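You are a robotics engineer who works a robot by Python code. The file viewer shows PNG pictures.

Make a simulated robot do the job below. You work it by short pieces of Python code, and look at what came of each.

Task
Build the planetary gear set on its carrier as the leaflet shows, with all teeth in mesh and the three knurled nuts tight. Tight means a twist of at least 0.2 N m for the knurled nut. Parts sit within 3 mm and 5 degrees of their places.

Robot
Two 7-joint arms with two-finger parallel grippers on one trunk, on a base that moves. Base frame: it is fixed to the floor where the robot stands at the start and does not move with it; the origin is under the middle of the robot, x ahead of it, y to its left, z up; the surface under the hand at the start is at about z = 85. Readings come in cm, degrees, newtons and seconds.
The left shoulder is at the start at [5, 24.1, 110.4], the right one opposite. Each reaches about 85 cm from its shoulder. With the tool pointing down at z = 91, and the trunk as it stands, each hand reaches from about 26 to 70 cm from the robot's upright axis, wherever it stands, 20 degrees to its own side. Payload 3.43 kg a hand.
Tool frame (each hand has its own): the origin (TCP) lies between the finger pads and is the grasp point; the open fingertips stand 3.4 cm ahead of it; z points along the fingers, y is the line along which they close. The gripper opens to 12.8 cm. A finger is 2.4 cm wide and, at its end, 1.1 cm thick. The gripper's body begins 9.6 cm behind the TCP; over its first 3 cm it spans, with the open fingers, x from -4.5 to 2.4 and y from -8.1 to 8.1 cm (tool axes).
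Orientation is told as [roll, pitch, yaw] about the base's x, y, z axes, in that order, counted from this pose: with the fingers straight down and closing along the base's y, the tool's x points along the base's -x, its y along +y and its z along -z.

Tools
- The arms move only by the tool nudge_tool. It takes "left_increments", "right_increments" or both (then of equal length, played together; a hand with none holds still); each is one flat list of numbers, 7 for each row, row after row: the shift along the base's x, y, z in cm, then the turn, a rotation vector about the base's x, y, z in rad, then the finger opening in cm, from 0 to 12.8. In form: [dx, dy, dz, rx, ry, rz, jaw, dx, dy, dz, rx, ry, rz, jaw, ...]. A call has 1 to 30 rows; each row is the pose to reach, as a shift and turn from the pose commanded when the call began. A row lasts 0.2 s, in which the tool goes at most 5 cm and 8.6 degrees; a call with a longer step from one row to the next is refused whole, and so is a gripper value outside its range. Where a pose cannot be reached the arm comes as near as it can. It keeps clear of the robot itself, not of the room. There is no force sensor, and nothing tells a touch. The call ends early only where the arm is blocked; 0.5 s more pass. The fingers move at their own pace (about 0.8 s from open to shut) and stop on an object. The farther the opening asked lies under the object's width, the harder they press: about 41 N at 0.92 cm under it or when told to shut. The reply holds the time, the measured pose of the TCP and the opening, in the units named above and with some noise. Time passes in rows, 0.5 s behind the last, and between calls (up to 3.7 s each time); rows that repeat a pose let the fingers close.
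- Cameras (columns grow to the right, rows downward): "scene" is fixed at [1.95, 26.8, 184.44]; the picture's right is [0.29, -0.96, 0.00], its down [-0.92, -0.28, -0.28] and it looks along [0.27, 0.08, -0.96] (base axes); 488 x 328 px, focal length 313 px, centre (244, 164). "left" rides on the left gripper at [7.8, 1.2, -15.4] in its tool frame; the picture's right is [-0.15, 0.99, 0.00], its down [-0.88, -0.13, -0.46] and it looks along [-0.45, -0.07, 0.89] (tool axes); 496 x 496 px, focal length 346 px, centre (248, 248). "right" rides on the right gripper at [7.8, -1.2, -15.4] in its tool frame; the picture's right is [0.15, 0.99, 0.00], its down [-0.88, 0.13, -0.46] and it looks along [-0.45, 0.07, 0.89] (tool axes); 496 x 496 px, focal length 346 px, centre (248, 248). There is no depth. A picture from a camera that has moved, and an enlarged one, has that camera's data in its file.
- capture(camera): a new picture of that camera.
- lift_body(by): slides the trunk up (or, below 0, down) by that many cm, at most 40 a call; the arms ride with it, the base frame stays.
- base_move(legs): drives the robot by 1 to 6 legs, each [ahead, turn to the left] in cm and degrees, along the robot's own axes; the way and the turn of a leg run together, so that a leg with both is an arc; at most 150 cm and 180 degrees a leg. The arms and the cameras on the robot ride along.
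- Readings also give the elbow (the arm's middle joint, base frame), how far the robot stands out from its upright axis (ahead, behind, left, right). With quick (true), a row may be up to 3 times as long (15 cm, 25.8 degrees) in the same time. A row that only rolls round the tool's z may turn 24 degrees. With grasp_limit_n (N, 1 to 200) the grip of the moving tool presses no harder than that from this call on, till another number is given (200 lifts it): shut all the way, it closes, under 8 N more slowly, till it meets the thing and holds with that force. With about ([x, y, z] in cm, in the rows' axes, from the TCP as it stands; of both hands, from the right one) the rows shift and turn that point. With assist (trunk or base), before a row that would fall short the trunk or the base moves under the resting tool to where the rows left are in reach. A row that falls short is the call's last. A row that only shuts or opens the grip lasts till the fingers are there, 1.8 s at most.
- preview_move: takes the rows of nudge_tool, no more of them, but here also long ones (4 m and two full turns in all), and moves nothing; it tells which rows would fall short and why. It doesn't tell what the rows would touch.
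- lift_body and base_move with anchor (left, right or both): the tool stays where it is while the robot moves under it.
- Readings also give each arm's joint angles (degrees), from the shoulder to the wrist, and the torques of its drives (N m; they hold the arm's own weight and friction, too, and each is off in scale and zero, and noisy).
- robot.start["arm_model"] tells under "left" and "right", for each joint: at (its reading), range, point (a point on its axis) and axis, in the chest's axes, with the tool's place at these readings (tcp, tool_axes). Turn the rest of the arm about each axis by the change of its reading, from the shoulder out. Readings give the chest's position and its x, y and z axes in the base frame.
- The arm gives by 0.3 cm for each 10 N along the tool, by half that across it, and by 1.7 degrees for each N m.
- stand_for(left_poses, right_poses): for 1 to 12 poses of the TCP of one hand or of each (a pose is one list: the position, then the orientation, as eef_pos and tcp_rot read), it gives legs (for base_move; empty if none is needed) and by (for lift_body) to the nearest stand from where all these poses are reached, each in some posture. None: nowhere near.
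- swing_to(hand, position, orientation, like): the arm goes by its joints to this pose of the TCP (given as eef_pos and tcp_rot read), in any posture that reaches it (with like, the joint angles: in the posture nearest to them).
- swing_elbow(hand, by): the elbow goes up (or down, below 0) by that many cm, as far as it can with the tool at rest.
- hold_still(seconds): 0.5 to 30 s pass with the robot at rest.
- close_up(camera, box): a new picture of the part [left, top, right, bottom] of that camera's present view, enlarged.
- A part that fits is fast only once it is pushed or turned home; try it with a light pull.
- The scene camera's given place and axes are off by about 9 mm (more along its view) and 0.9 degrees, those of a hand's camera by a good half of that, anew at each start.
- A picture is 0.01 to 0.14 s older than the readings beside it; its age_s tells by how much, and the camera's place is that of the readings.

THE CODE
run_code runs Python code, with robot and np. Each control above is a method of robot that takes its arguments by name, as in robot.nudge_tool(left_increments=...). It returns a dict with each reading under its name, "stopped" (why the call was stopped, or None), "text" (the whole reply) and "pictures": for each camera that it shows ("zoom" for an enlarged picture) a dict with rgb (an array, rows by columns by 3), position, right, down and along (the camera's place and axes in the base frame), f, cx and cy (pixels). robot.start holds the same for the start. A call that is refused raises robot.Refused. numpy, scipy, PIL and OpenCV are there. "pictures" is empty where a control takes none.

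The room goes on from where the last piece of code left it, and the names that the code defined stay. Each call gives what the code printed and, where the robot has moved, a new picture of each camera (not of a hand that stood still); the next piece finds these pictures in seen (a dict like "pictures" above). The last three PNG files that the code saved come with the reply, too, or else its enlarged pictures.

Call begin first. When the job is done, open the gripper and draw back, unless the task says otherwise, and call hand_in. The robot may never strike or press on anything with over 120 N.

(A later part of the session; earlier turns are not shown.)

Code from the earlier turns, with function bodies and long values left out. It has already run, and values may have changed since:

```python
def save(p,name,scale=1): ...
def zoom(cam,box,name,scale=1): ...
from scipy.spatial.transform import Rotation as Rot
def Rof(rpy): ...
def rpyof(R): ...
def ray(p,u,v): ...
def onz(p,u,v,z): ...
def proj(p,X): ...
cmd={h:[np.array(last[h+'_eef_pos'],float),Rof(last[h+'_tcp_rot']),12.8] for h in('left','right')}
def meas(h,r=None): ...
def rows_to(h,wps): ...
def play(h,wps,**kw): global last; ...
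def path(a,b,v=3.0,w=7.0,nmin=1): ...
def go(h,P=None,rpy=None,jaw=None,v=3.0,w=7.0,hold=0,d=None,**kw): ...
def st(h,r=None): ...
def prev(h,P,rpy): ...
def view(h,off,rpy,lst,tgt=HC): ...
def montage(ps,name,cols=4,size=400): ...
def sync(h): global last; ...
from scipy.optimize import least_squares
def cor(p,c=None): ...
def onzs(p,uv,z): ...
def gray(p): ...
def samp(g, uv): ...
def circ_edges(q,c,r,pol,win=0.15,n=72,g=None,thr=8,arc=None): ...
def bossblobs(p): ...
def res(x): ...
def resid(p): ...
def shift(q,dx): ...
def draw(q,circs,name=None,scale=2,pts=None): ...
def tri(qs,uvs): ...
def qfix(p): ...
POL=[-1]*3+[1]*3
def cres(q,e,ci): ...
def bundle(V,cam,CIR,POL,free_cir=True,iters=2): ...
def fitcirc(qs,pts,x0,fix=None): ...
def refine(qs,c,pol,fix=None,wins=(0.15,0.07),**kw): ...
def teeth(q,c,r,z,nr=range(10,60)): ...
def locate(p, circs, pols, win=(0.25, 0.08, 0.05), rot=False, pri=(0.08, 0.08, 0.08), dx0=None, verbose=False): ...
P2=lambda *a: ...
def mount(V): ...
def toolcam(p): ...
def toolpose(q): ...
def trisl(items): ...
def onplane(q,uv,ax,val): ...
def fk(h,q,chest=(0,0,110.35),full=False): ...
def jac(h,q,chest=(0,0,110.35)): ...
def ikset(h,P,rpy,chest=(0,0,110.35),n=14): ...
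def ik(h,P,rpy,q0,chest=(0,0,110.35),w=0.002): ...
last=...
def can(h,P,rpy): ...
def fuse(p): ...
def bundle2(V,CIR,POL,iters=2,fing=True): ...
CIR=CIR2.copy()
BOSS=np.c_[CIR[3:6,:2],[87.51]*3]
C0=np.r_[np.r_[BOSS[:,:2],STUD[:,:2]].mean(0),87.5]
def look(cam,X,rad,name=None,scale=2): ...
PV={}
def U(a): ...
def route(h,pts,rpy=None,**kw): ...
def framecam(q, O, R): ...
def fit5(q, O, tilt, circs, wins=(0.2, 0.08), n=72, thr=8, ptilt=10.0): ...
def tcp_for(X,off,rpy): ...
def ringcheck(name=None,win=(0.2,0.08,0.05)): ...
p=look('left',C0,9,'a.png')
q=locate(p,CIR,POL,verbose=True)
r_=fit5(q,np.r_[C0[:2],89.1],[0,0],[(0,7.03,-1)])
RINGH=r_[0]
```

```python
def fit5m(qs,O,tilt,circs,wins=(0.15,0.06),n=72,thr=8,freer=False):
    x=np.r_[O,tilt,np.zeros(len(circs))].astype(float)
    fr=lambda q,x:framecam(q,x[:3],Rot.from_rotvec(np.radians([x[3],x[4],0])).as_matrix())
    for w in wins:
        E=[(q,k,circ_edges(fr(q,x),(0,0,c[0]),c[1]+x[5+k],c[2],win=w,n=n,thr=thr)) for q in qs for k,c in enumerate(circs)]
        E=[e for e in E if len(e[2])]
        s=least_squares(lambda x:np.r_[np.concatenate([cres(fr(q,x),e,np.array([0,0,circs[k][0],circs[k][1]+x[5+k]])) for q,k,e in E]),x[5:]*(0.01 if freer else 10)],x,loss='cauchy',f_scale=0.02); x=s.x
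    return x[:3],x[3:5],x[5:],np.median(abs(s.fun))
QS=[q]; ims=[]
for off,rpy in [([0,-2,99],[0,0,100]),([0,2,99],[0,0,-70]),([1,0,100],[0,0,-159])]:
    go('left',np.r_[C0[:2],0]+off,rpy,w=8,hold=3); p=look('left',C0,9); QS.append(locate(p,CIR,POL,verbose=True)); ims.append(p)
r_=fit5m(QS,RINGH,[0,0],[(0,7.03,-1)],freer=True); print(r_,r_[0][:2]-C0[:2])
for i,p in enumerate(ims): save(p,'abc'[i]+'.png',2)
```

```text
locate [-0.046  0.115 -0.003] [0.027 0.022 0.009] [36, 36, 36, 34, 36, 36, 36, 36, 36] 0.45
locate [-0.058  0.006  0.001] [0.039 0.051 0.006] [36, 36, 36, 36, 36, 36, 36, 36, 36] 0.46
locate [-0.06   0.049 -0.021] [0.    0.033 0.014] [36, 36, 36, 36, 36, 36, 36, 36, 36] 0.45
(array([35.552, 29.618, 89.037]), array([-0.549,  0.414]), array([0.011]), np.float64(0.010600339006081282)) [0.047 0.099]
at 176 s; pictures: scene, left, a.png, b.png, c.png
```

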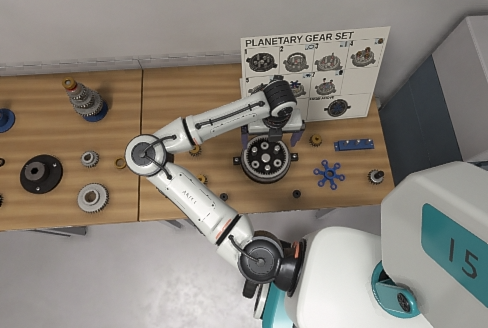

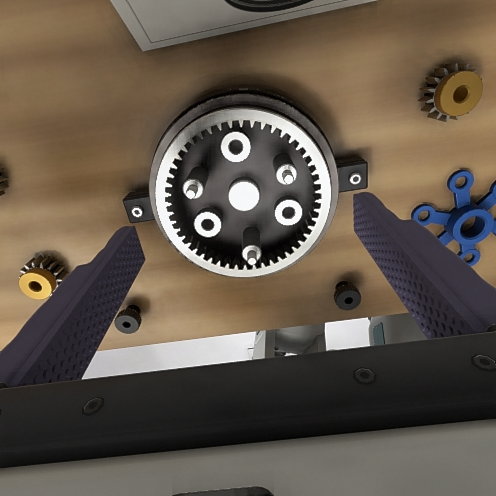

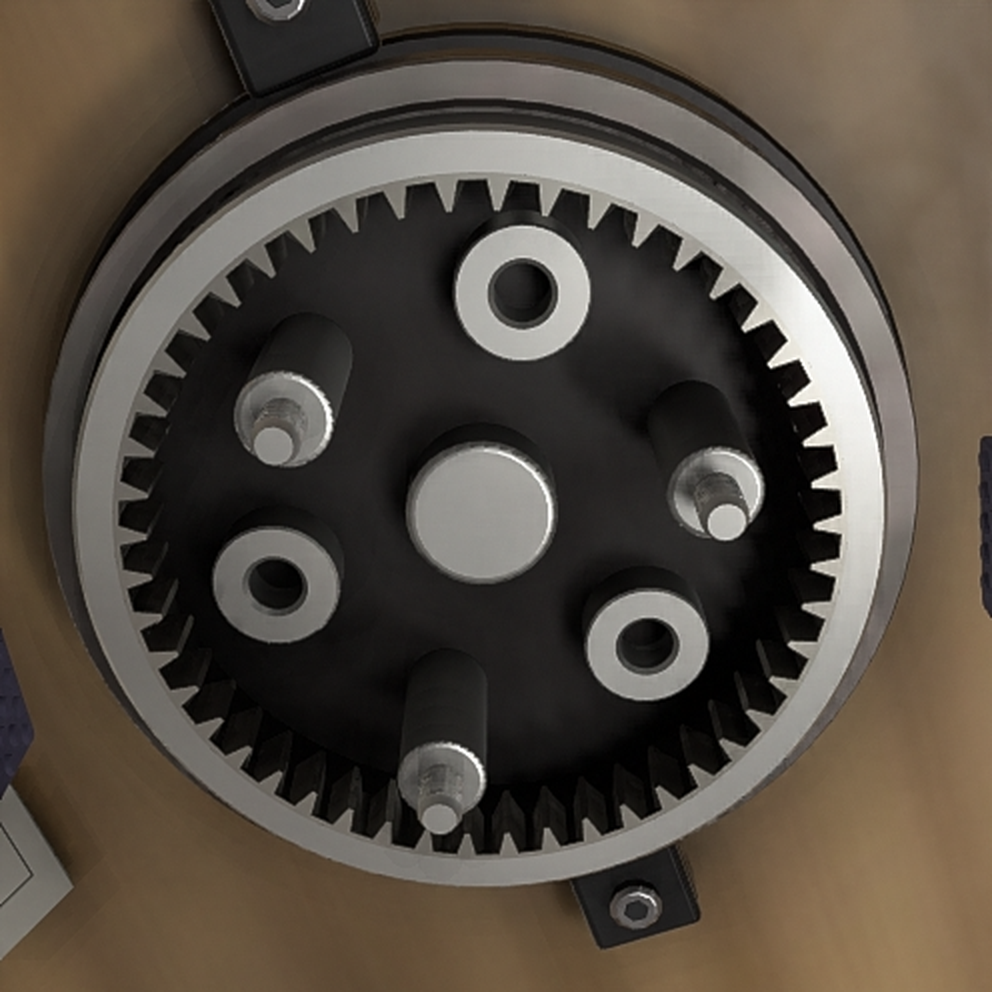

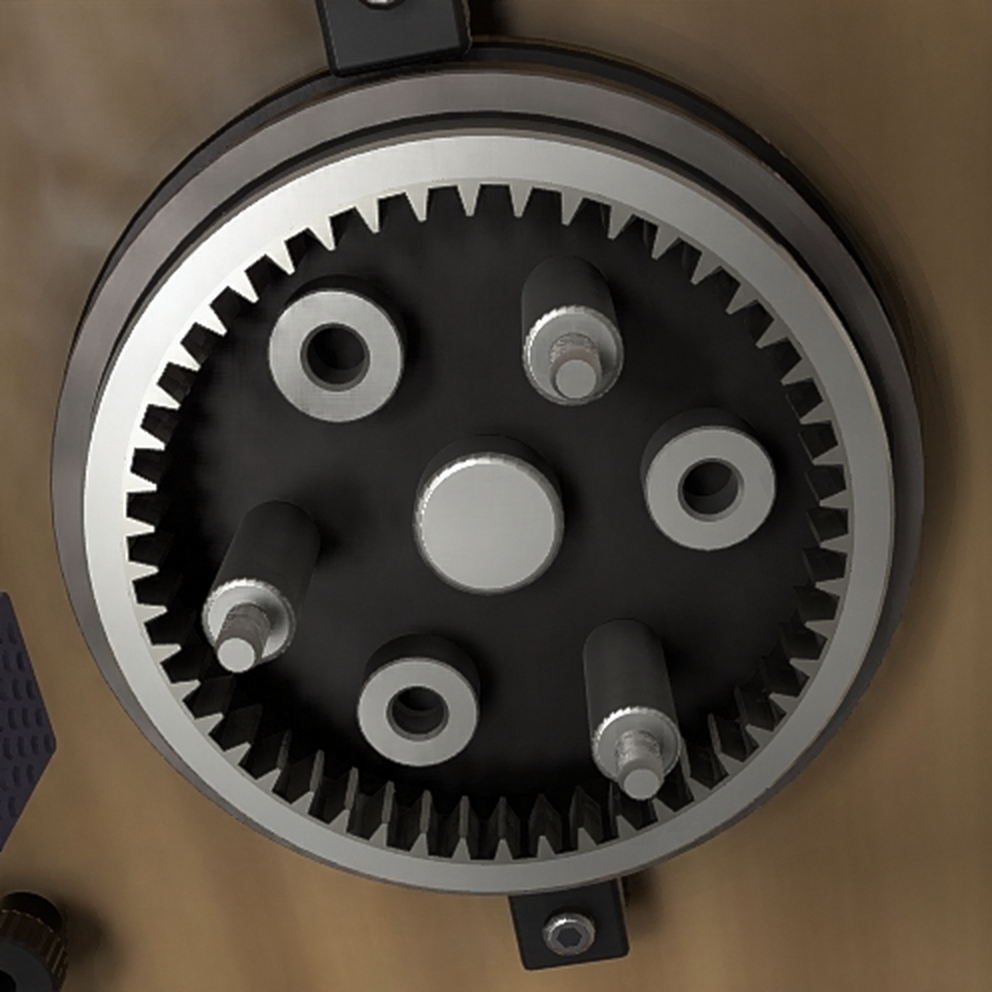

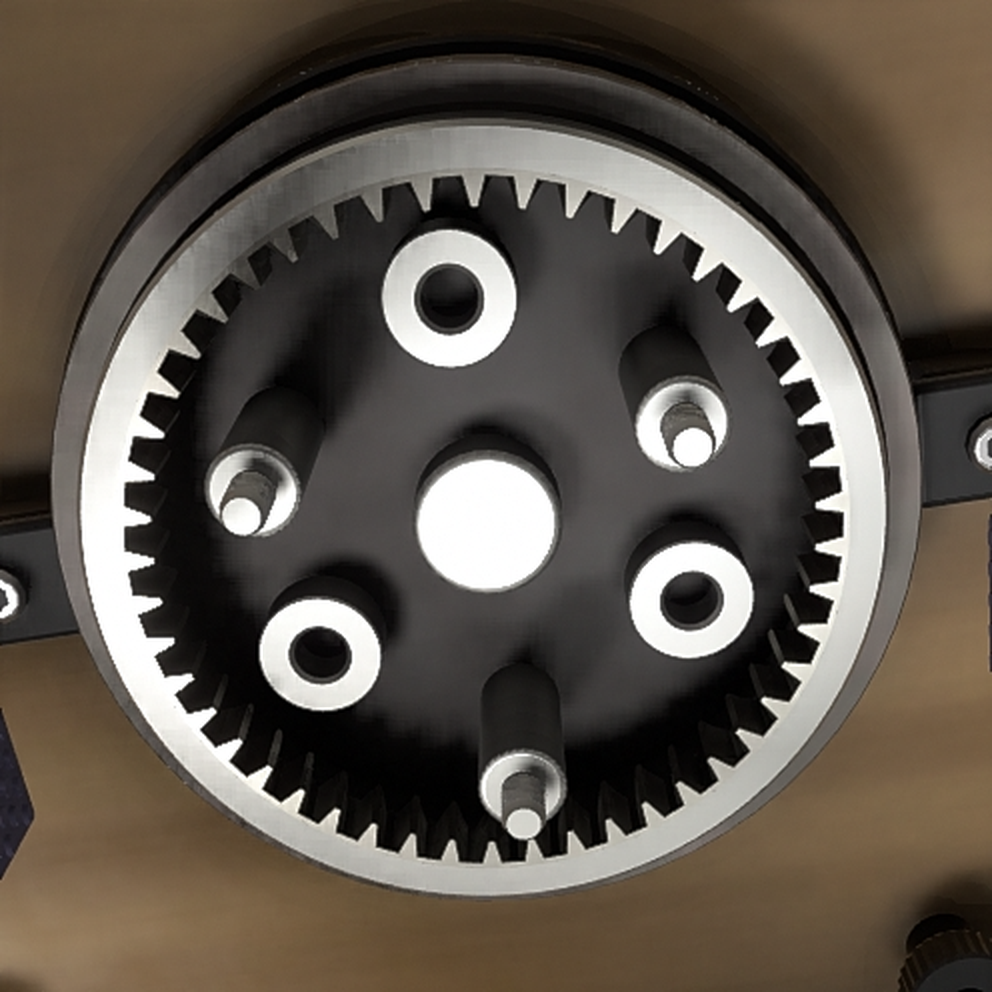

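```python
go('left',[34,27,102],[0,0,-70],w=8); route('left',[[34,14,102]],[0,0,21])
route('left',[[46,2.5,99]],[0,0,21],hold=3); st('left'); PV['pins'].append(look('left',[48.3,3.2,88.5],5.5,'a.png'))
route('left',[[47.5,4.5,99]],[0,0,-69],hold=3,w=8); st('left'); PV['pins'].append(look('left',[48.3,3.2,88.5],5.5,'b.png'))
```

```text
left t 183.4 pos [45.91  2.4  99.08] rot [0.2, -0.2, 20.8] err [-0.09 -0.1   0.08] [ 0.26 -0.12 -0.2 ] w 12.78 q [108.3, 14.2, -101.9, 87.5, 108.0, -84.0, 91.4]
left t 186.5 pos [47.47  4.42 98.88] rot [0.0, -0.1, -69.0] err [-0.03 -0.08 -0.12] [-0.09 -0.04  0.  ] w 12.78 q [102.8, 17.6, -95.8, 86.5, 102.2, -88.8, -0.9]
at 187 s; pictures: scene, left, a.png, b.png
```

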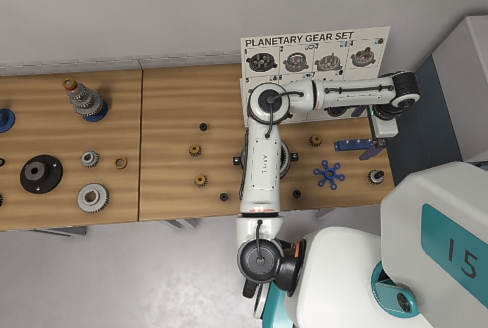

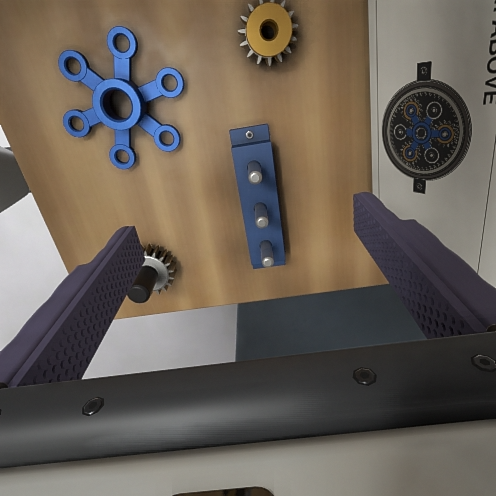

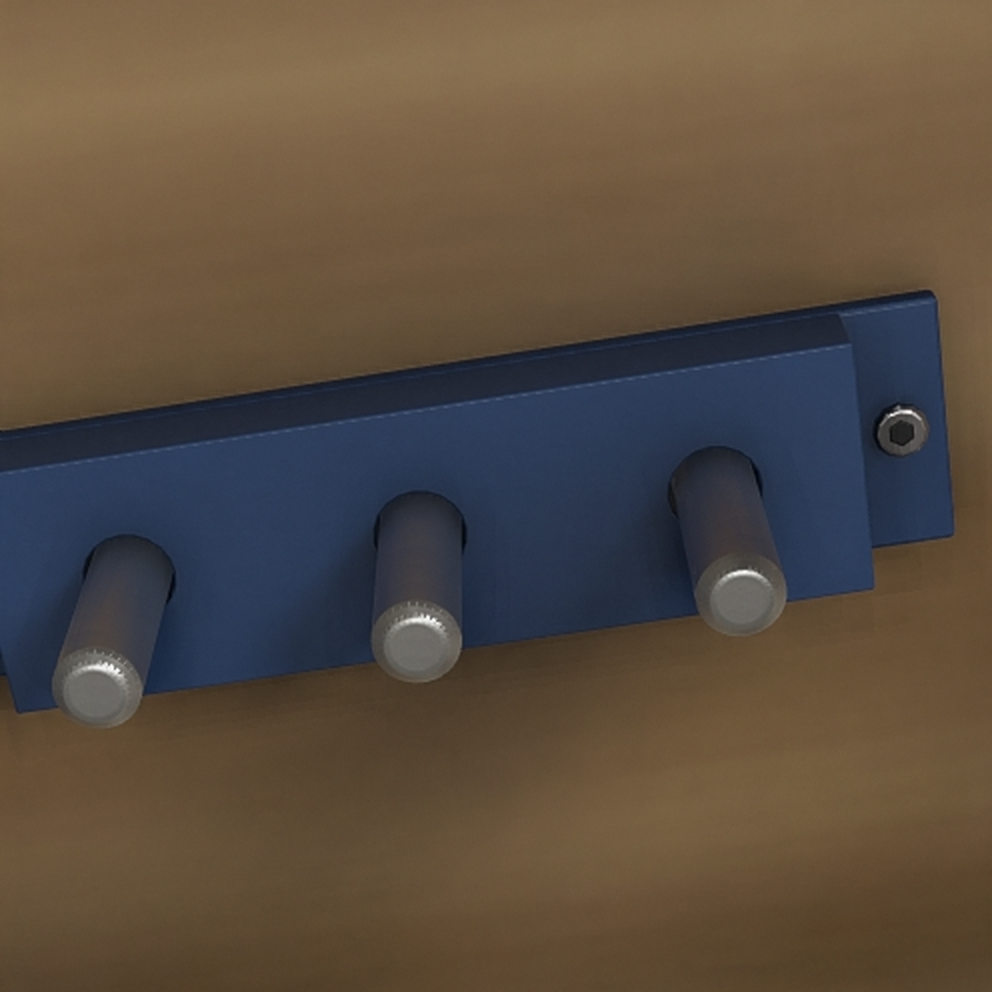

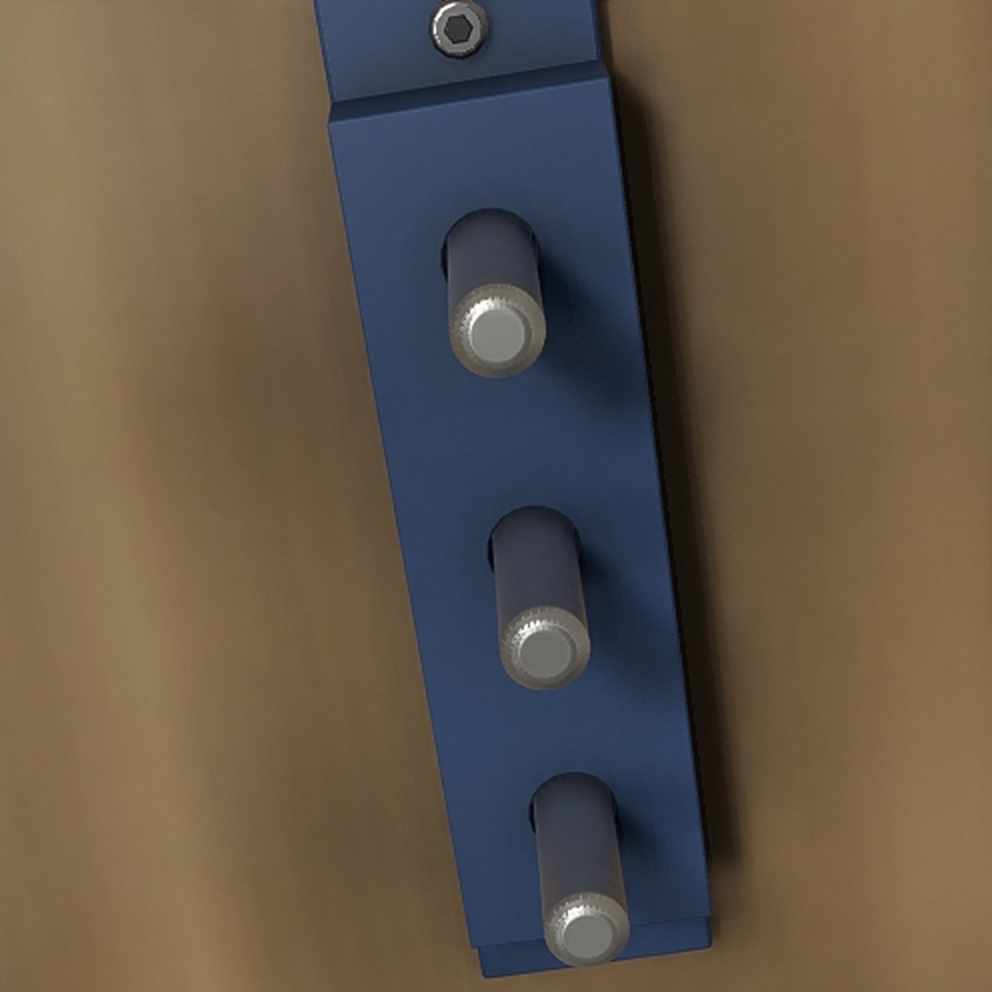

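```python
QP=[cor(p) for p in PV['pins']]
tops=[[(720,655),(742,599),(498,334)],[(425,697),(416,647),(545,654)],[(135,740),(95,694),(587,937)]]
PIN=np.array([tri(QP,P2(*t)) for t in tops]); print(PIN)
for X,t in zip(PIN,tops): print([(proj(q,X)*2-np.array(u)).round(1) for q,u in zip(QP,t)])
print('rack corner',tri(QP,P2((838,391),(851,344),(329,122))),tri(QP,P2((871,606),(874,587),(609,79))),'foot',tri(QP,P2((897,459),(901,432),(458,28))))
print('pin dia',np.linalg.norm(np.diff(onzs(QP[2],P2((449,331),(546,331)),PIN[0,2]-.15),axis=0)),np.linalg.norm(np.diff(onzs(QP[1],P2((371,640),(462,640)),PIN[0,2]-.15),axis=0)))
print('hole',onzs(QP[1],P2((374,533),(467,533)),86.5),onzs(QP[2],P2((488,550),(581,550)),86.5))
```

```text
[[47.851  5.974 89.85 ]
 [49.143  2.637 89.86 ]
 [50.437 -0.691 89.875]]
[array([ 2.7, -3.7]), array([-0.5,  3.6]), array([0.1, 2.9])]
[array([ 2.7, -3.3]), array([-0.7,  3. ]), array([0.2, 2.5])]
[array([ 2.4, -4. ]), array([-0.1,  3.3]), array([0.4, 2.7])]
rack corner [45.75   7.057 86.614] [48.668  8.184 86.631] foot [46.981  8.19  85.651]
pin dia 0.9976010285477827 0.9968395128800973
hole [[49.262  2.1   86.5  ]
 [49.025  3.2   86.5  ]] [[48.603  2.499 86.5  ]
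 [49.703  2.739 86.5  ]]
at 187 s; pictures: none, as the robot has not moved
```

```python
def tcp_now(n=1):
    p=robot.capture(camera='left')['pictures']['left']; p=dict(p,cam='left',tool=meas('left')); return toolpose(cor(fuse(p)))
def settle(P,rpy=None,v=1.0,tol=0.07,n=1,**kw):
    P=np.array(P,float); go('left',P,rpy,v=v,hold=3,**kw)
    for i in range(n):
        Pt,Rt=tcp_now(); e=P-Pt
        if np.abs(e).max()<tol: break
        go('left',d=e*0.8,hold=3)
    Pt,Rt=tcp_now(); print('settled err',Pt-P,'tilt',rpyof(Rt).round(2)); return Pt
def intool(p,uv,ax,val): return onplane(toolcam(p),np.array(uv)/2,ax,val)
go('left',[PIN[0,0],PIN[0,1],97],[0,0,21],jaw=2.6,w=8)
settle([PIN[0,0],PIN[0,1],94.2]); settle([PIN[0,0],PIN[0,1],91.7],v=0.6)
p=look('left',PIN[0]-[0,0,1],2.5); q=cor(p); draw(q,[(*PIN[0],0.3),(*(PIN[0]-[0,0,.15]),0.5),(*PIN[0,:2],86.62,0.56)],'a.png')
```

```text
settled err [-0.     0.05  -0.032] tilt [ 0.27 -0.03 20.71]
settled err [ 0.006 -0.057  0.024] tilt [ 0.21  0.01 20.73]
at 192 s; pictures: scene, left, a.png
```

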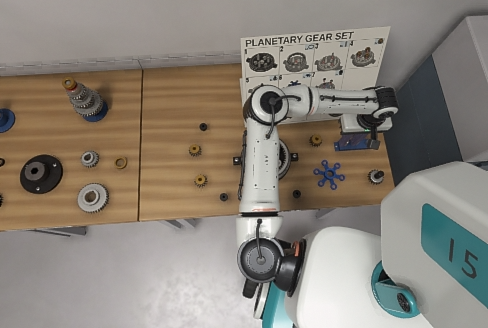

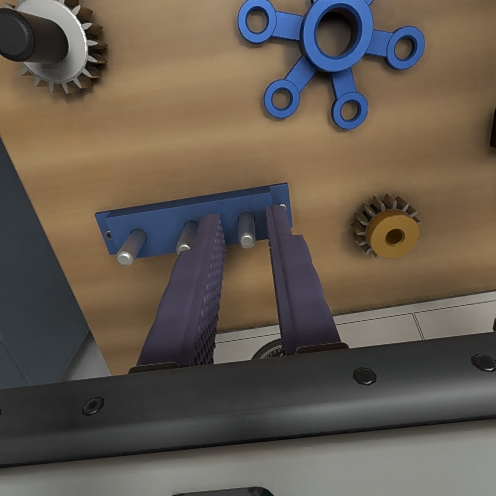

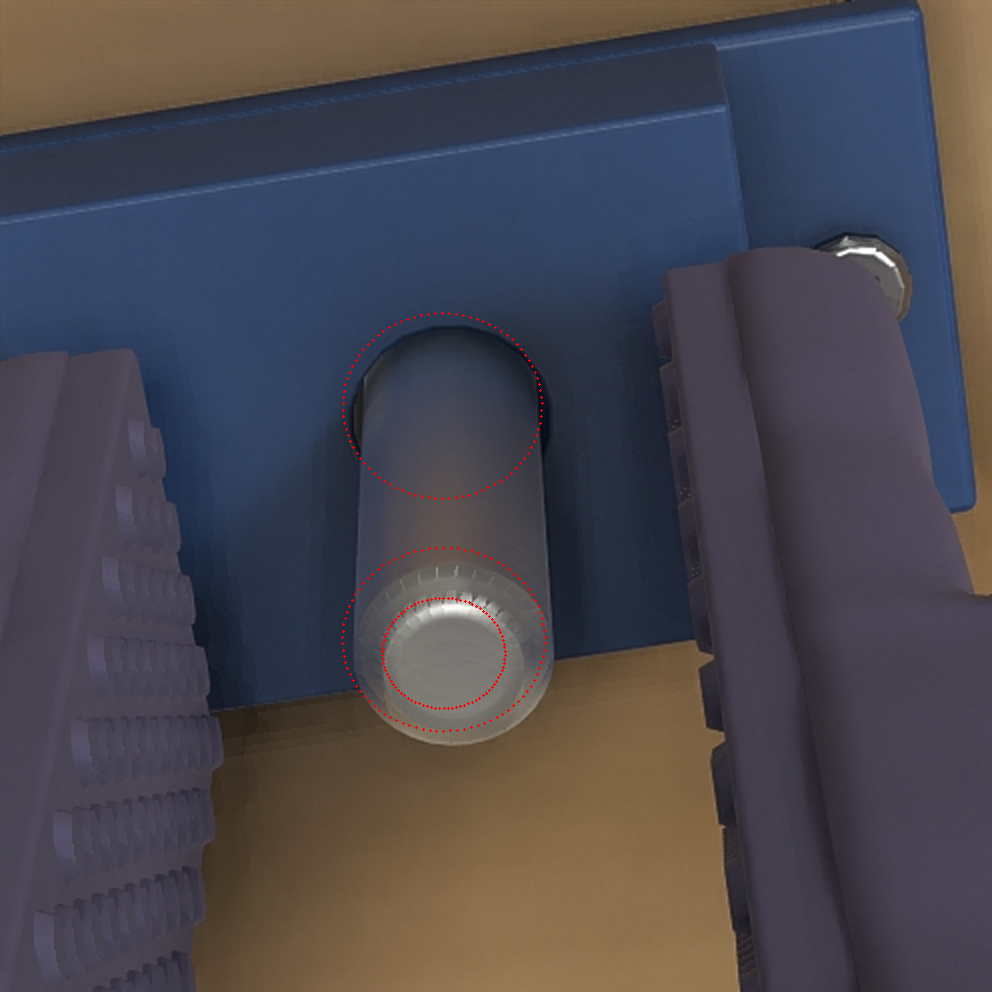

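```python
go('left',jaw=0,hold=5); st('left')
def held(name=None,z=4.0,rad=2.5): return look('left',cmd['left'][0]+cmd['left'][1]@np.array([0,0,z]),rad,name)
pa=held('a.png')
go('left',d=[0,0,2],v=0.4); go('left',d=[0,0,3],v=1,hold=2); st('left')
pb=held('b.png')
```

```text
left t 194.4 pos [47.9   6.02 91.8 ] rot [0.2, 0.0, 21.2] err [0.049 0.046 0.1  ] [0.19 0.07 0.2 ] w 0.84 q [100.7, 18.4, -106.3, 88.2, 100.8, -78.0, 88.4]
left t 196.9 pos [47.79  5.95 96.74] rot [0.2, 0.0, 21.2] err [-0.061 -0.024  0.04 ] [0.19 0.07 0.2 ] w 0.84 q [105.8, 19.0, -103.8, 88.0, 105.4, -82.6, 87.4]
at 197 s; pictures: scene, left, a.png, b.png
```

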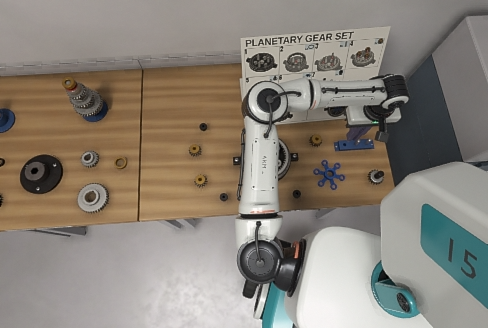

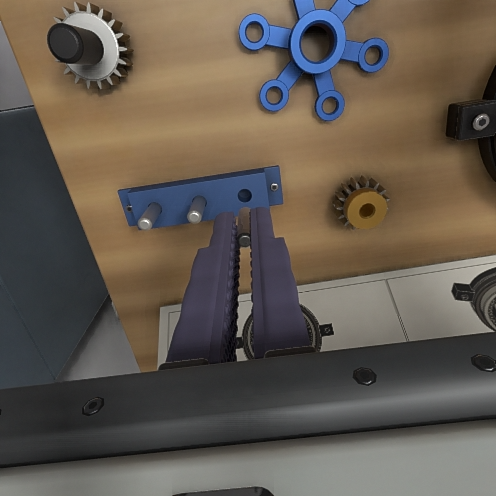

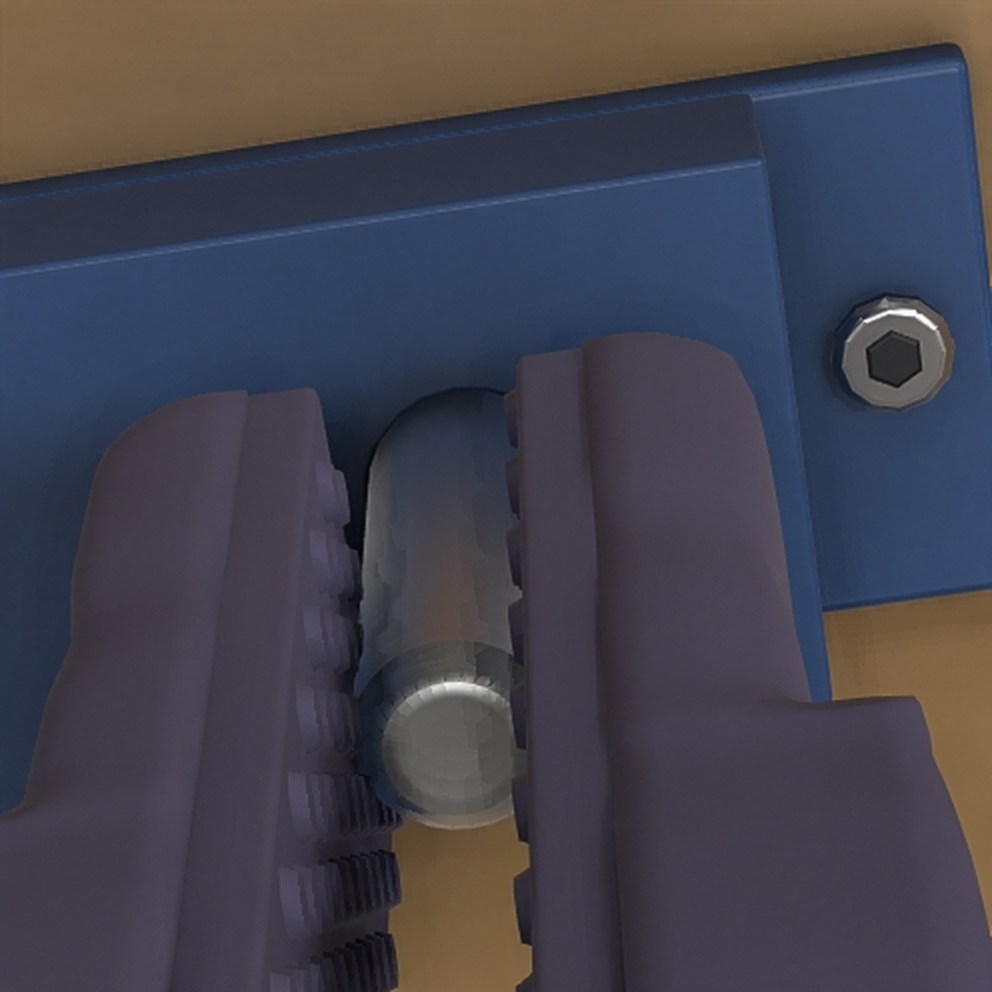

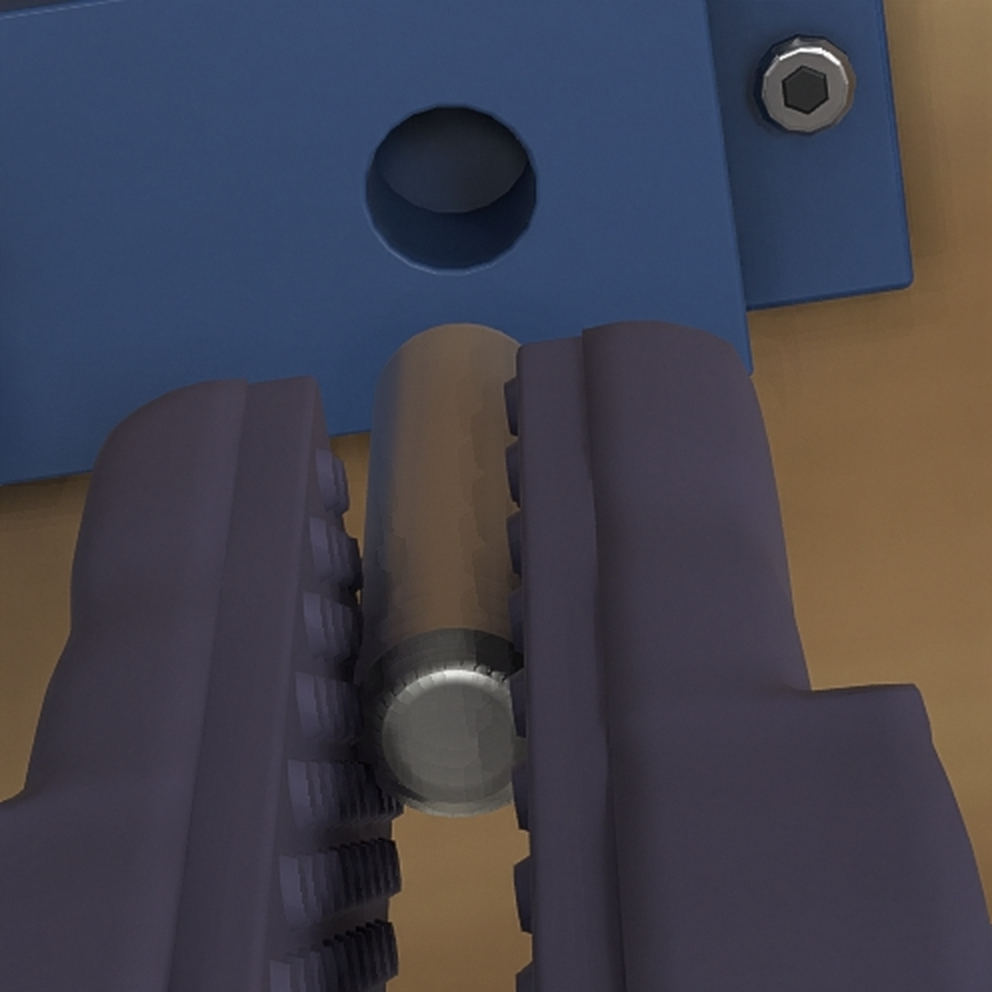

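```python
q=cor(pb); hc,rms,n=refine([q],np.r_[PIN[0,:2],86.62,0.56],1,fix={2:86.62}); print(hc,rms,n)
print('hole floor',fitcirc([q],[P2((455,212),(400,190),(510,188))],[0,0,85.2,0],{0:hc[0],1:hc[1],3:hc[3]}))
print('top in tool',intool(pb,(455,740),2,1.87))
for z in (6.0,6.2,6.4,6.6): print(z,intool(pb,(462,324),2,z))
route('left',[[38,10,99],[BOSS[0,0],BOSS[0,1],99]],[0,0,21.3],v=2.5,hold=2)
go('left',[BOSS[0,0],BOSS[0,1],96.5],v=1,hold=3); st('left')
def where(name=None,X=None,rad=6.5,circs=None,pols=None,show=()):
    circs=CIR if circs is None else circs; pols=POL if pols is None else pols
    p=look('left',C0+[0,0,1] if X is None else X,rad); q=locate(p,circs,pols); Pt,Rt=toolpose(q)
    print('true tcp',Pt,'-cmd',Pt-cmd['left'][0],'rpy',rpyof(Rt).round(2),'dx',q['dx'][:3])
    if name: draw(q,list(circs)+list(show),name)
    return q,Pt,Rt
q,Pt,Rt=where('a.png'); pc=held('b.png',z=5)
```

```text
[47.838  5.945 86.62   0.552] 0.004417542166522443 [72]
hole floor (array([47.838,  5.945, 85.403,  0.552]), np.float64(0.012414332839581127))
top in tool [-0.102 -0.014  1.87 ]
6.0 [0.442 0.095 6.   ]
6.2 [0.37  0.083 6.2  ]
6.4 [0.298 0.072 6.4  ]
6.6 [0.226 0.06  6.6  ]
left t 202.2 pos [39.33 31.04 96.52] rot [0.1, 0.0, 21.3] err [-0.013  0.027  0.02 ] [0.09 0.04 0.  ] w 0.84 q [112.7, 67.4, -108.6, 117.2, 98.7, -88.4, 69.5]
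true tcp [39.248 30.973 96.619] -cmd [-0.095 -0.041  0.119] rpy [ 0.14  0.05 21.26] dx [-0.048 -0.067  0.065]
at 202 s; pictures: scene, left, a.png, b.png
```

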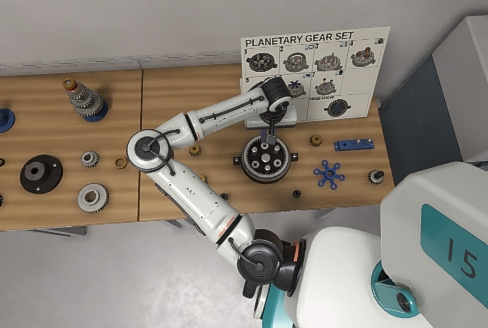

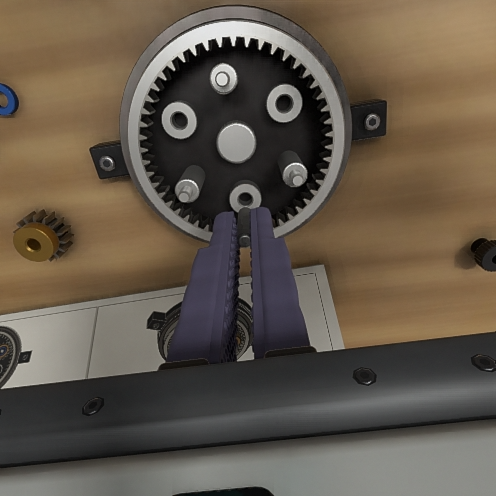

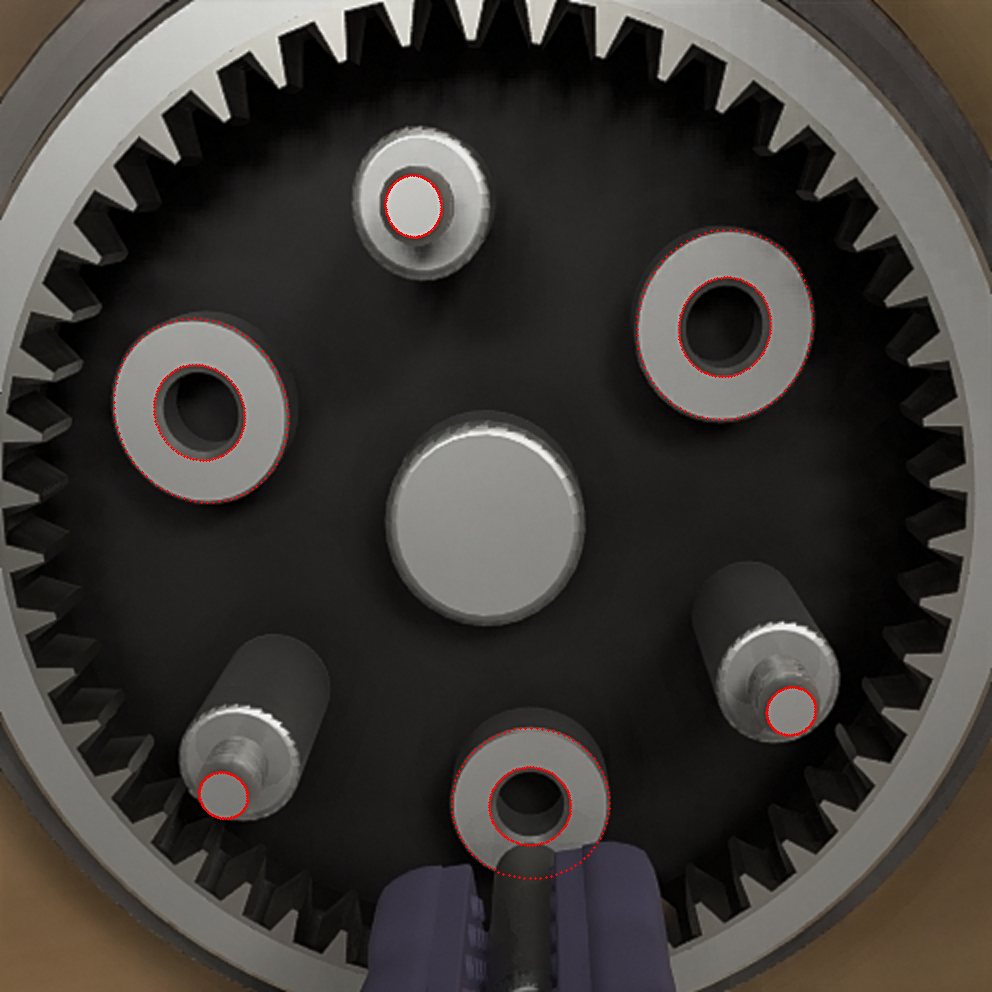

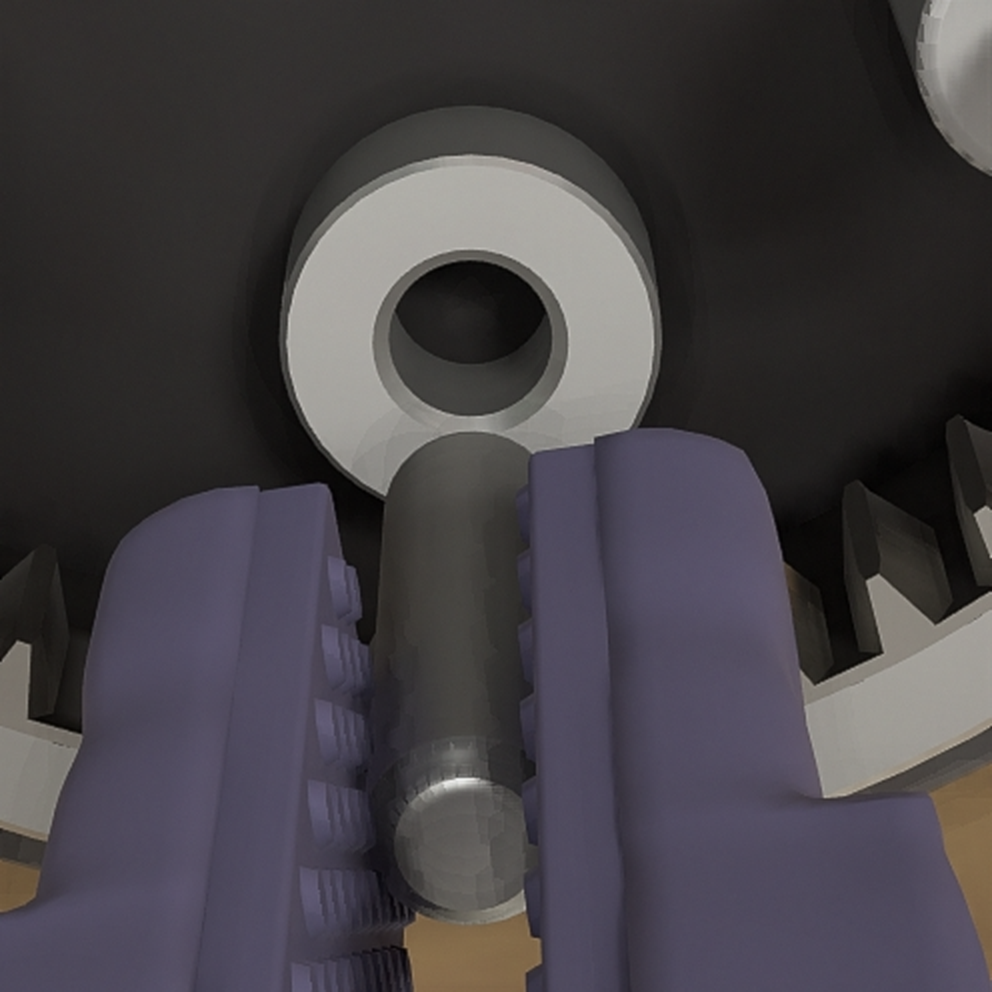

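```python
def align(T,off,tol=0.035,n=4,g=0.8,**kw):
    # bring the tool point off to T (3-vector)
    for i in range(n+1):
        q,Pt,Rt=where(**kw); e=np.array(T)-(Pt+Rt@off); print('   err',e)
        if np.linalg.norm(e[:2])<tol and abs(e[2])<0.15 or i==n: break
        go('left',d=e*g,hold=3,v=0.5)
    return q,Pt,Rt
def descend(steps,off,T,v=0.15,maxlag=0.3,**kw):
    q,Pt,Rt=where(**kw); lag0=Pt[2]-cmd['left'][0][2]
    for s_ in steps:
        go('left',d=[0,0,-s_],v=v,hold=1); q,Pt,Rt=where(**kw); X=Pt+Rt@off; lag=Pt[2]-cmd['left'][0][2]-lag0
        print('   point',(X-np.r_[T[:2],0]).round(3),'lag %.3f'%lag,'tq',last['left_joint torques'],'w',last['left_gripper_width'])
        if lag>maxlag: break
    return q,Pt,Rt
OFF=np.array([-0.10,0.0,6.32]); T=np.r_[BOSS[0,:2],87.8]
go('left',T-cmd['left'][1]@OFF+[0.05,0.02,-0.05],v=0.6,hold=3)
align(T,OFF); held('a.png',z=5)
descend([0.5,0.4,0.3,0.25],OFF,T); held('b.png',z=5)
```

```text
true tcp [39.191 31.033 93.993] -cmd [-0.108  0.036 -0.077] rpy [ 0.14  0.   21.28] dx [-0.041 -0.002 -0.002]
   err [ 0.064 -0.07   0.127]
true tcp [39.329 30.966 94.1  ] -cmd [-0.022  0.025 -0.072] rpy [ 0.14  0.01 21.27] dx [-0.041  0.031 -0.059]
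   err [-0.073 -0.004  0.02 ]
true tcp [39.325 30.972 94.19 ] -cmd [0.033 0.034 0.002] rpy [ 0.13  0.01 21.28] dx [-0.047  0.044 -0.054]
   err [-0.07  -0.008 -0.071]
true tcp [39.232 30.945 94.183] -cmd [-0.004  0.014  0.052] rpy [ 0.13  0.02 21.27] dx [-0.025  0.059 -0.074]
   err [ 0.025  0.019 -0.063]
true tcp [39.232 30.945 94.183] -cmd [-0.004  0.014  0.052] rpy [ 0.13  0.02 21.27] dx [-0.026  0.058 -0.074]
true tcp [39.148 30.998 93.67 ] -cmd [-0.088  0.067  0.038] rpy [ 0.03 -0.07 21.26] dx [-0.031 -0.018 -0.019]
   point [-0.095  0.027 87.35 ] lag -0.014 tq [8.14, -2.12, 4.76, -0.76, 0.16, -0.34, 0.02] w 0.84
true tcp [39.194 30.96  93.354] -cmd [-0.042  0.028  0.122] rpy [ 0.12 -0.14 21.28] dx [-0.058  0.074  0.061]
   point [-0.045  0.001 87.034] lag 0.070 tq [8.14, -1.77, 4.92, 0.1, 0.49, -0.32, 0.04] w 0.84
true tcp [39.205 30.968 92.992] -cmd [-0.031  0.037  0.06 ] rpy [ 0.13 -0.01 21.28] dx [-0.001 -0.003 -0.025]
   point [-0.048  0.006 86.672] lag 0.009 tq [8.03, -2.51, 5.13, -1.28, 0.12, -0.13, -0.01] w 0.84
true tcp [39.204 30.966 92.763] -cmd [-0.033  0.035  0.082] rpy [ 0.15 -0.07 21.28] dx [-0.033  0.087 -0.012]
   point [-0.045  0.007 86.443] lag 0.030 tq [7.88, -1.89, 4.91, -0.27, 0.41, -0.19, 0.02] w 0.84
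at 210 s; pictures: scene, left, a.png, b.png
```

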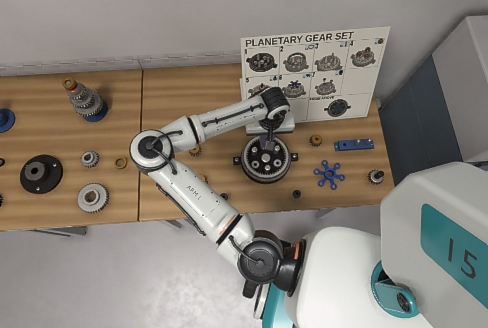

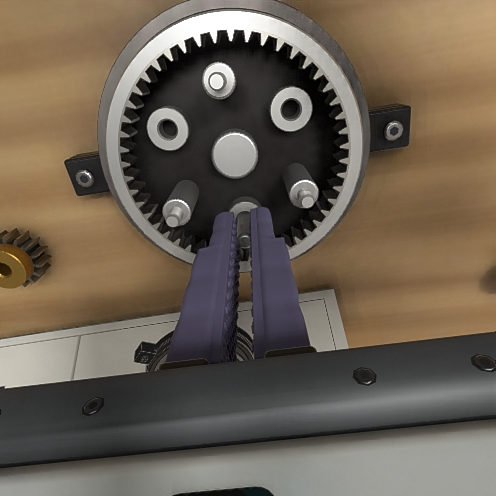

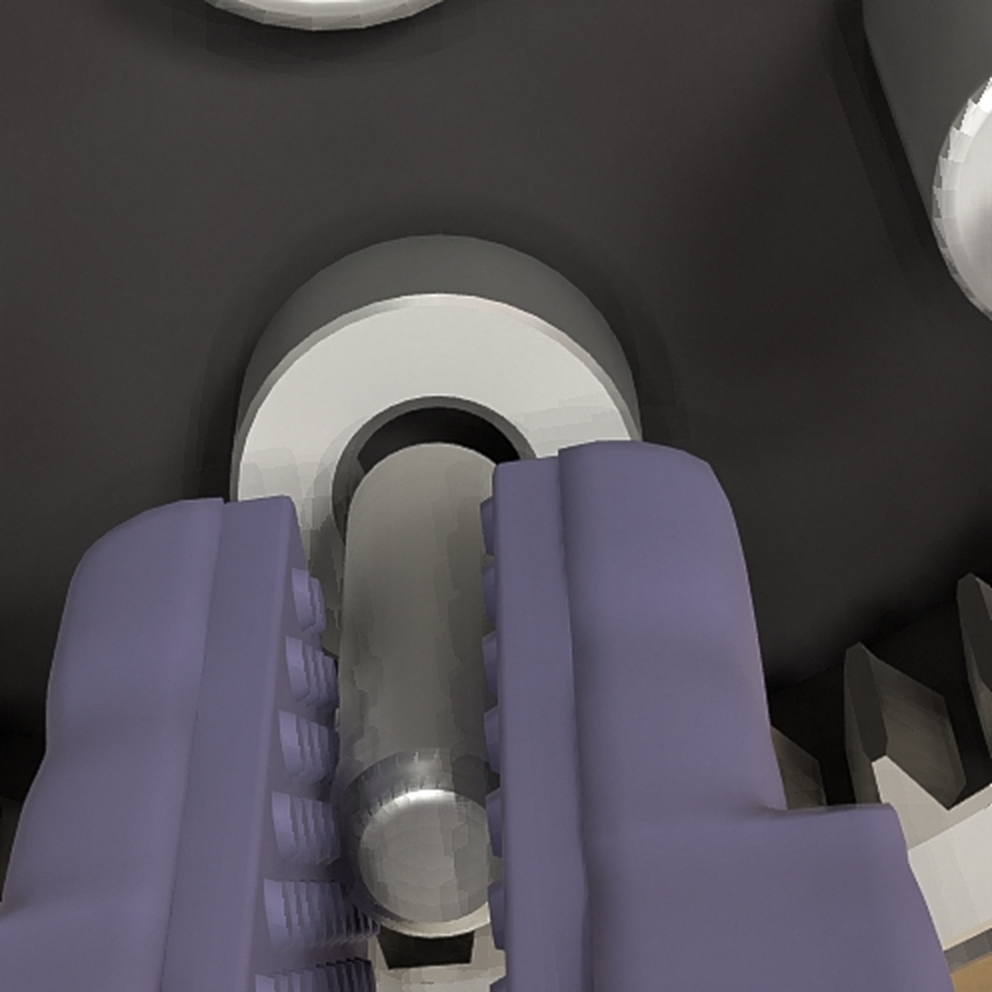

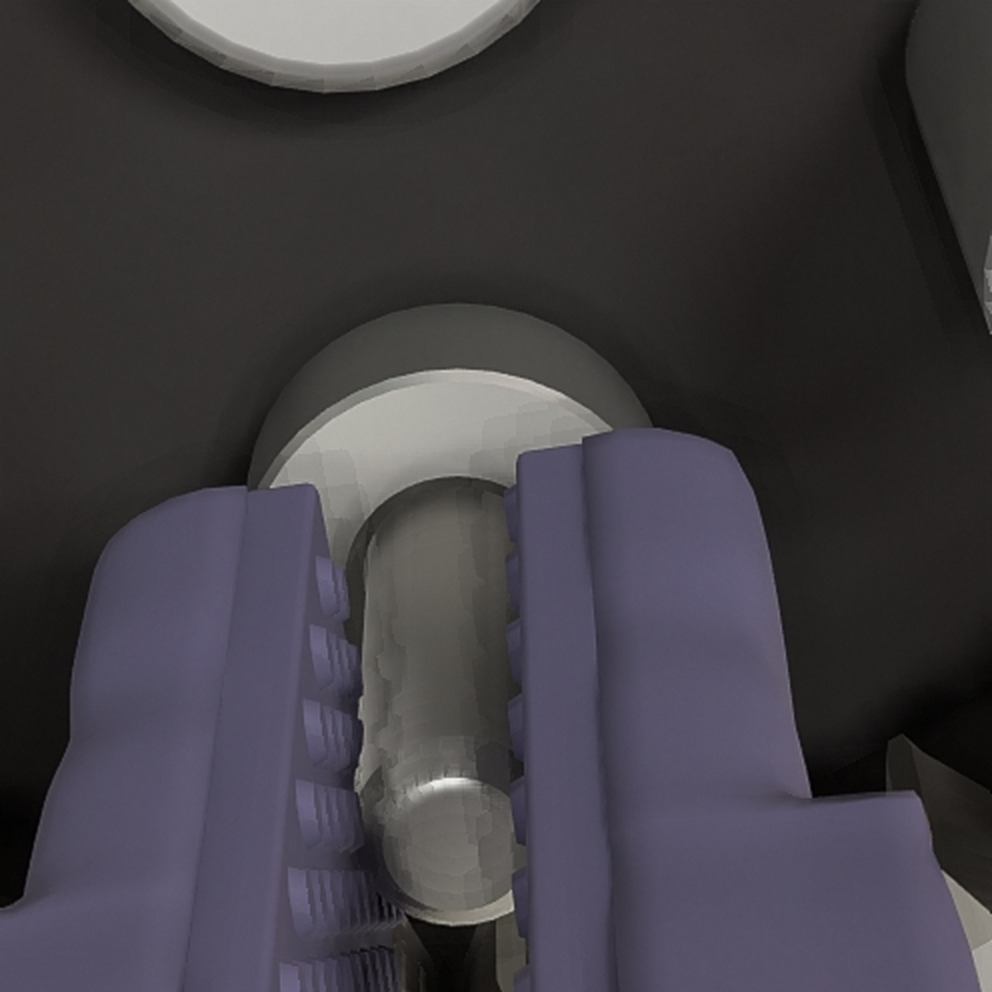

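```python
descend([0.15,0.15,0.15,0.15],OFF,T,maxlag=0.3); pc=held('b.png',z=5)
```

```text
true tcp [39.204 30.966 92.763] -cmd [-0.033  0.035  0.081] rpy [ 0.14 -0.07 21.28] dx [-0.033  0.088 -0.013]
true tcp [39.202 30.964 92.67 ] -cmd [-0.035  0.032  0.138] rpy [ 0.17 -0.08 21.28] dx [0.011 0.109 0.01 ]
   point [-0.046  0.007 86.35 ] lag 0.057 tq [7.08, -2.58, 4.45, -0.55, 0.18, -0.07, 0.01] w 0.84
true tcp [39.2   30.958 92.665] -cmd [-0.037  0.026  0.283] rpy [ 0.2  -0.11 21.29] dx [0.001 0.118 0.006]
   point [-0.047  0.006 86.345] lag 0.202 tq [6.08, -2.53, 3.59, -0.75, 0.04, 0.13, 0.01] w 0.84
true tcp [39.189 30.943 92.667] -cmd [-0.047  0.012  0.435] rpy [ 0.21 -0.28 21.29] dx [-0.     0.133  0.074]
   point [-0.04  -0.001 86.347] lag 0.354 tq [5.33, -1.83, 2.99, 0.19, 0.44, 0.16, 0.01] w 0.84
at 212 s; pictures: scene, b.png
```

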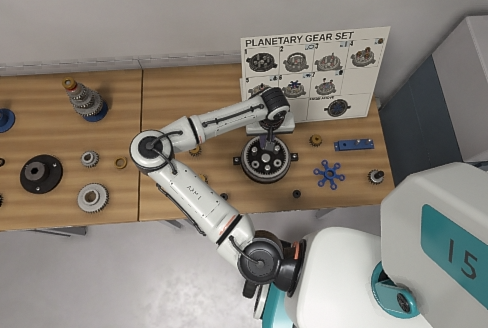

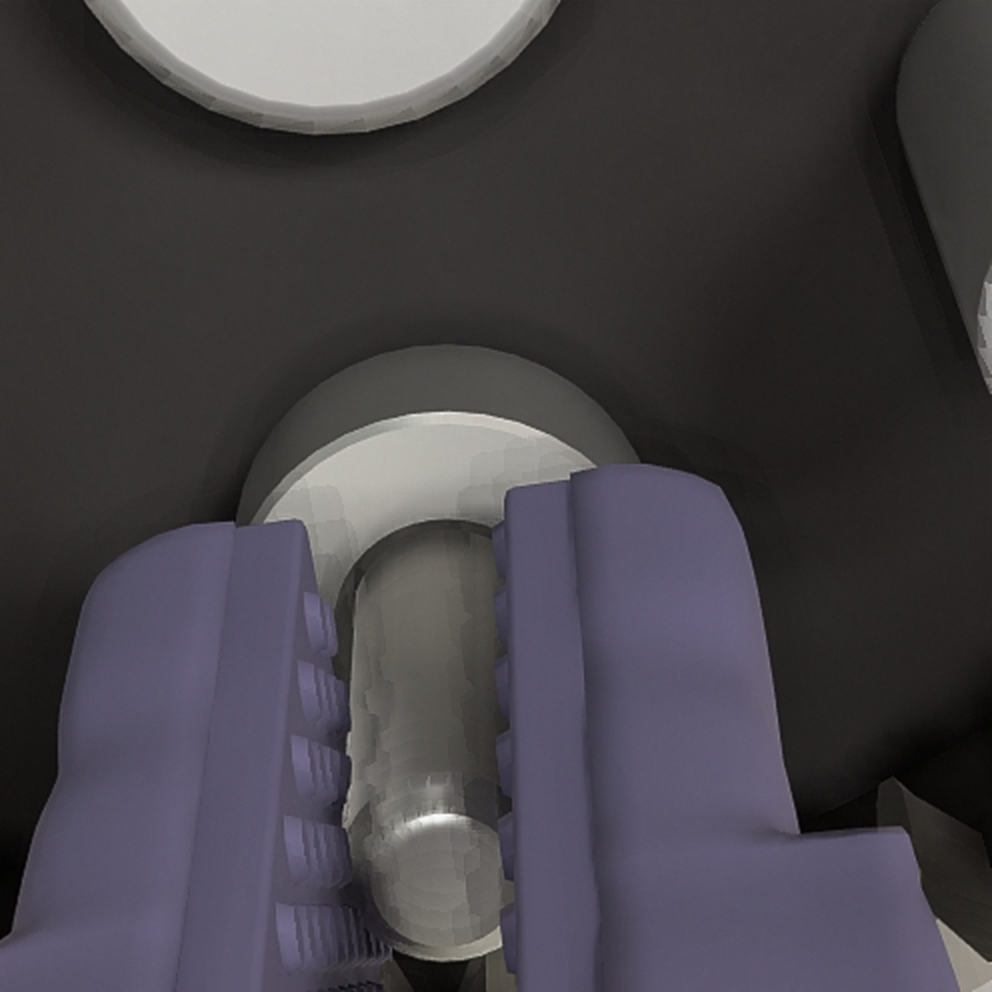

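```python
go('left',d=[0,0,0.33],v=0.2); go('left',jaw=2.4,hold=4); go('left',d=[0,0,4.5],v=1); go('left',d=[-2,0,2],hold=3)
q,Pt,Rt=where('a.png',show=[(*BOSS[0,:2],90.8,0.3),(*BOSS[0,:2],90.6,0.5)])
def fetch_pin(i):
    route('left',[[39,12,100],[PIN[i,0],PIN[i,1],96]],[0,0,21],jaw=2.6,v=2.5,w=8)
    X=PIN[i]+np.array([0.03,0.04,0])
    settle([X[0],X[1],94.2]); settle([X[0],X[1],91.7],v=0.6)
    p=look('left',PIN[i]-[0,0,1],2.5); draw(cor(p),[(*PIN[i],0.3),(*(PIN[i]-[0,0,.15]),0.5)],'b.png')
fetch_pin(1)
```

```text
true tcp [37.159 30.808 99.145] -cmd [-0.077 -0.123  0.083] rpy [ 0.13 -0.08 21.29] dx [ 0.056  0.075 -0.02 ]
settled err [ 0.087 -0.104 -0.003] tilt [-0.08  0.08 20.97]
settled err [ 0.04  -0.068 -0.033] tilt [-0.12  0.01 20.93]
at 224 s; pictures: scene, left, a.png, b.png
```

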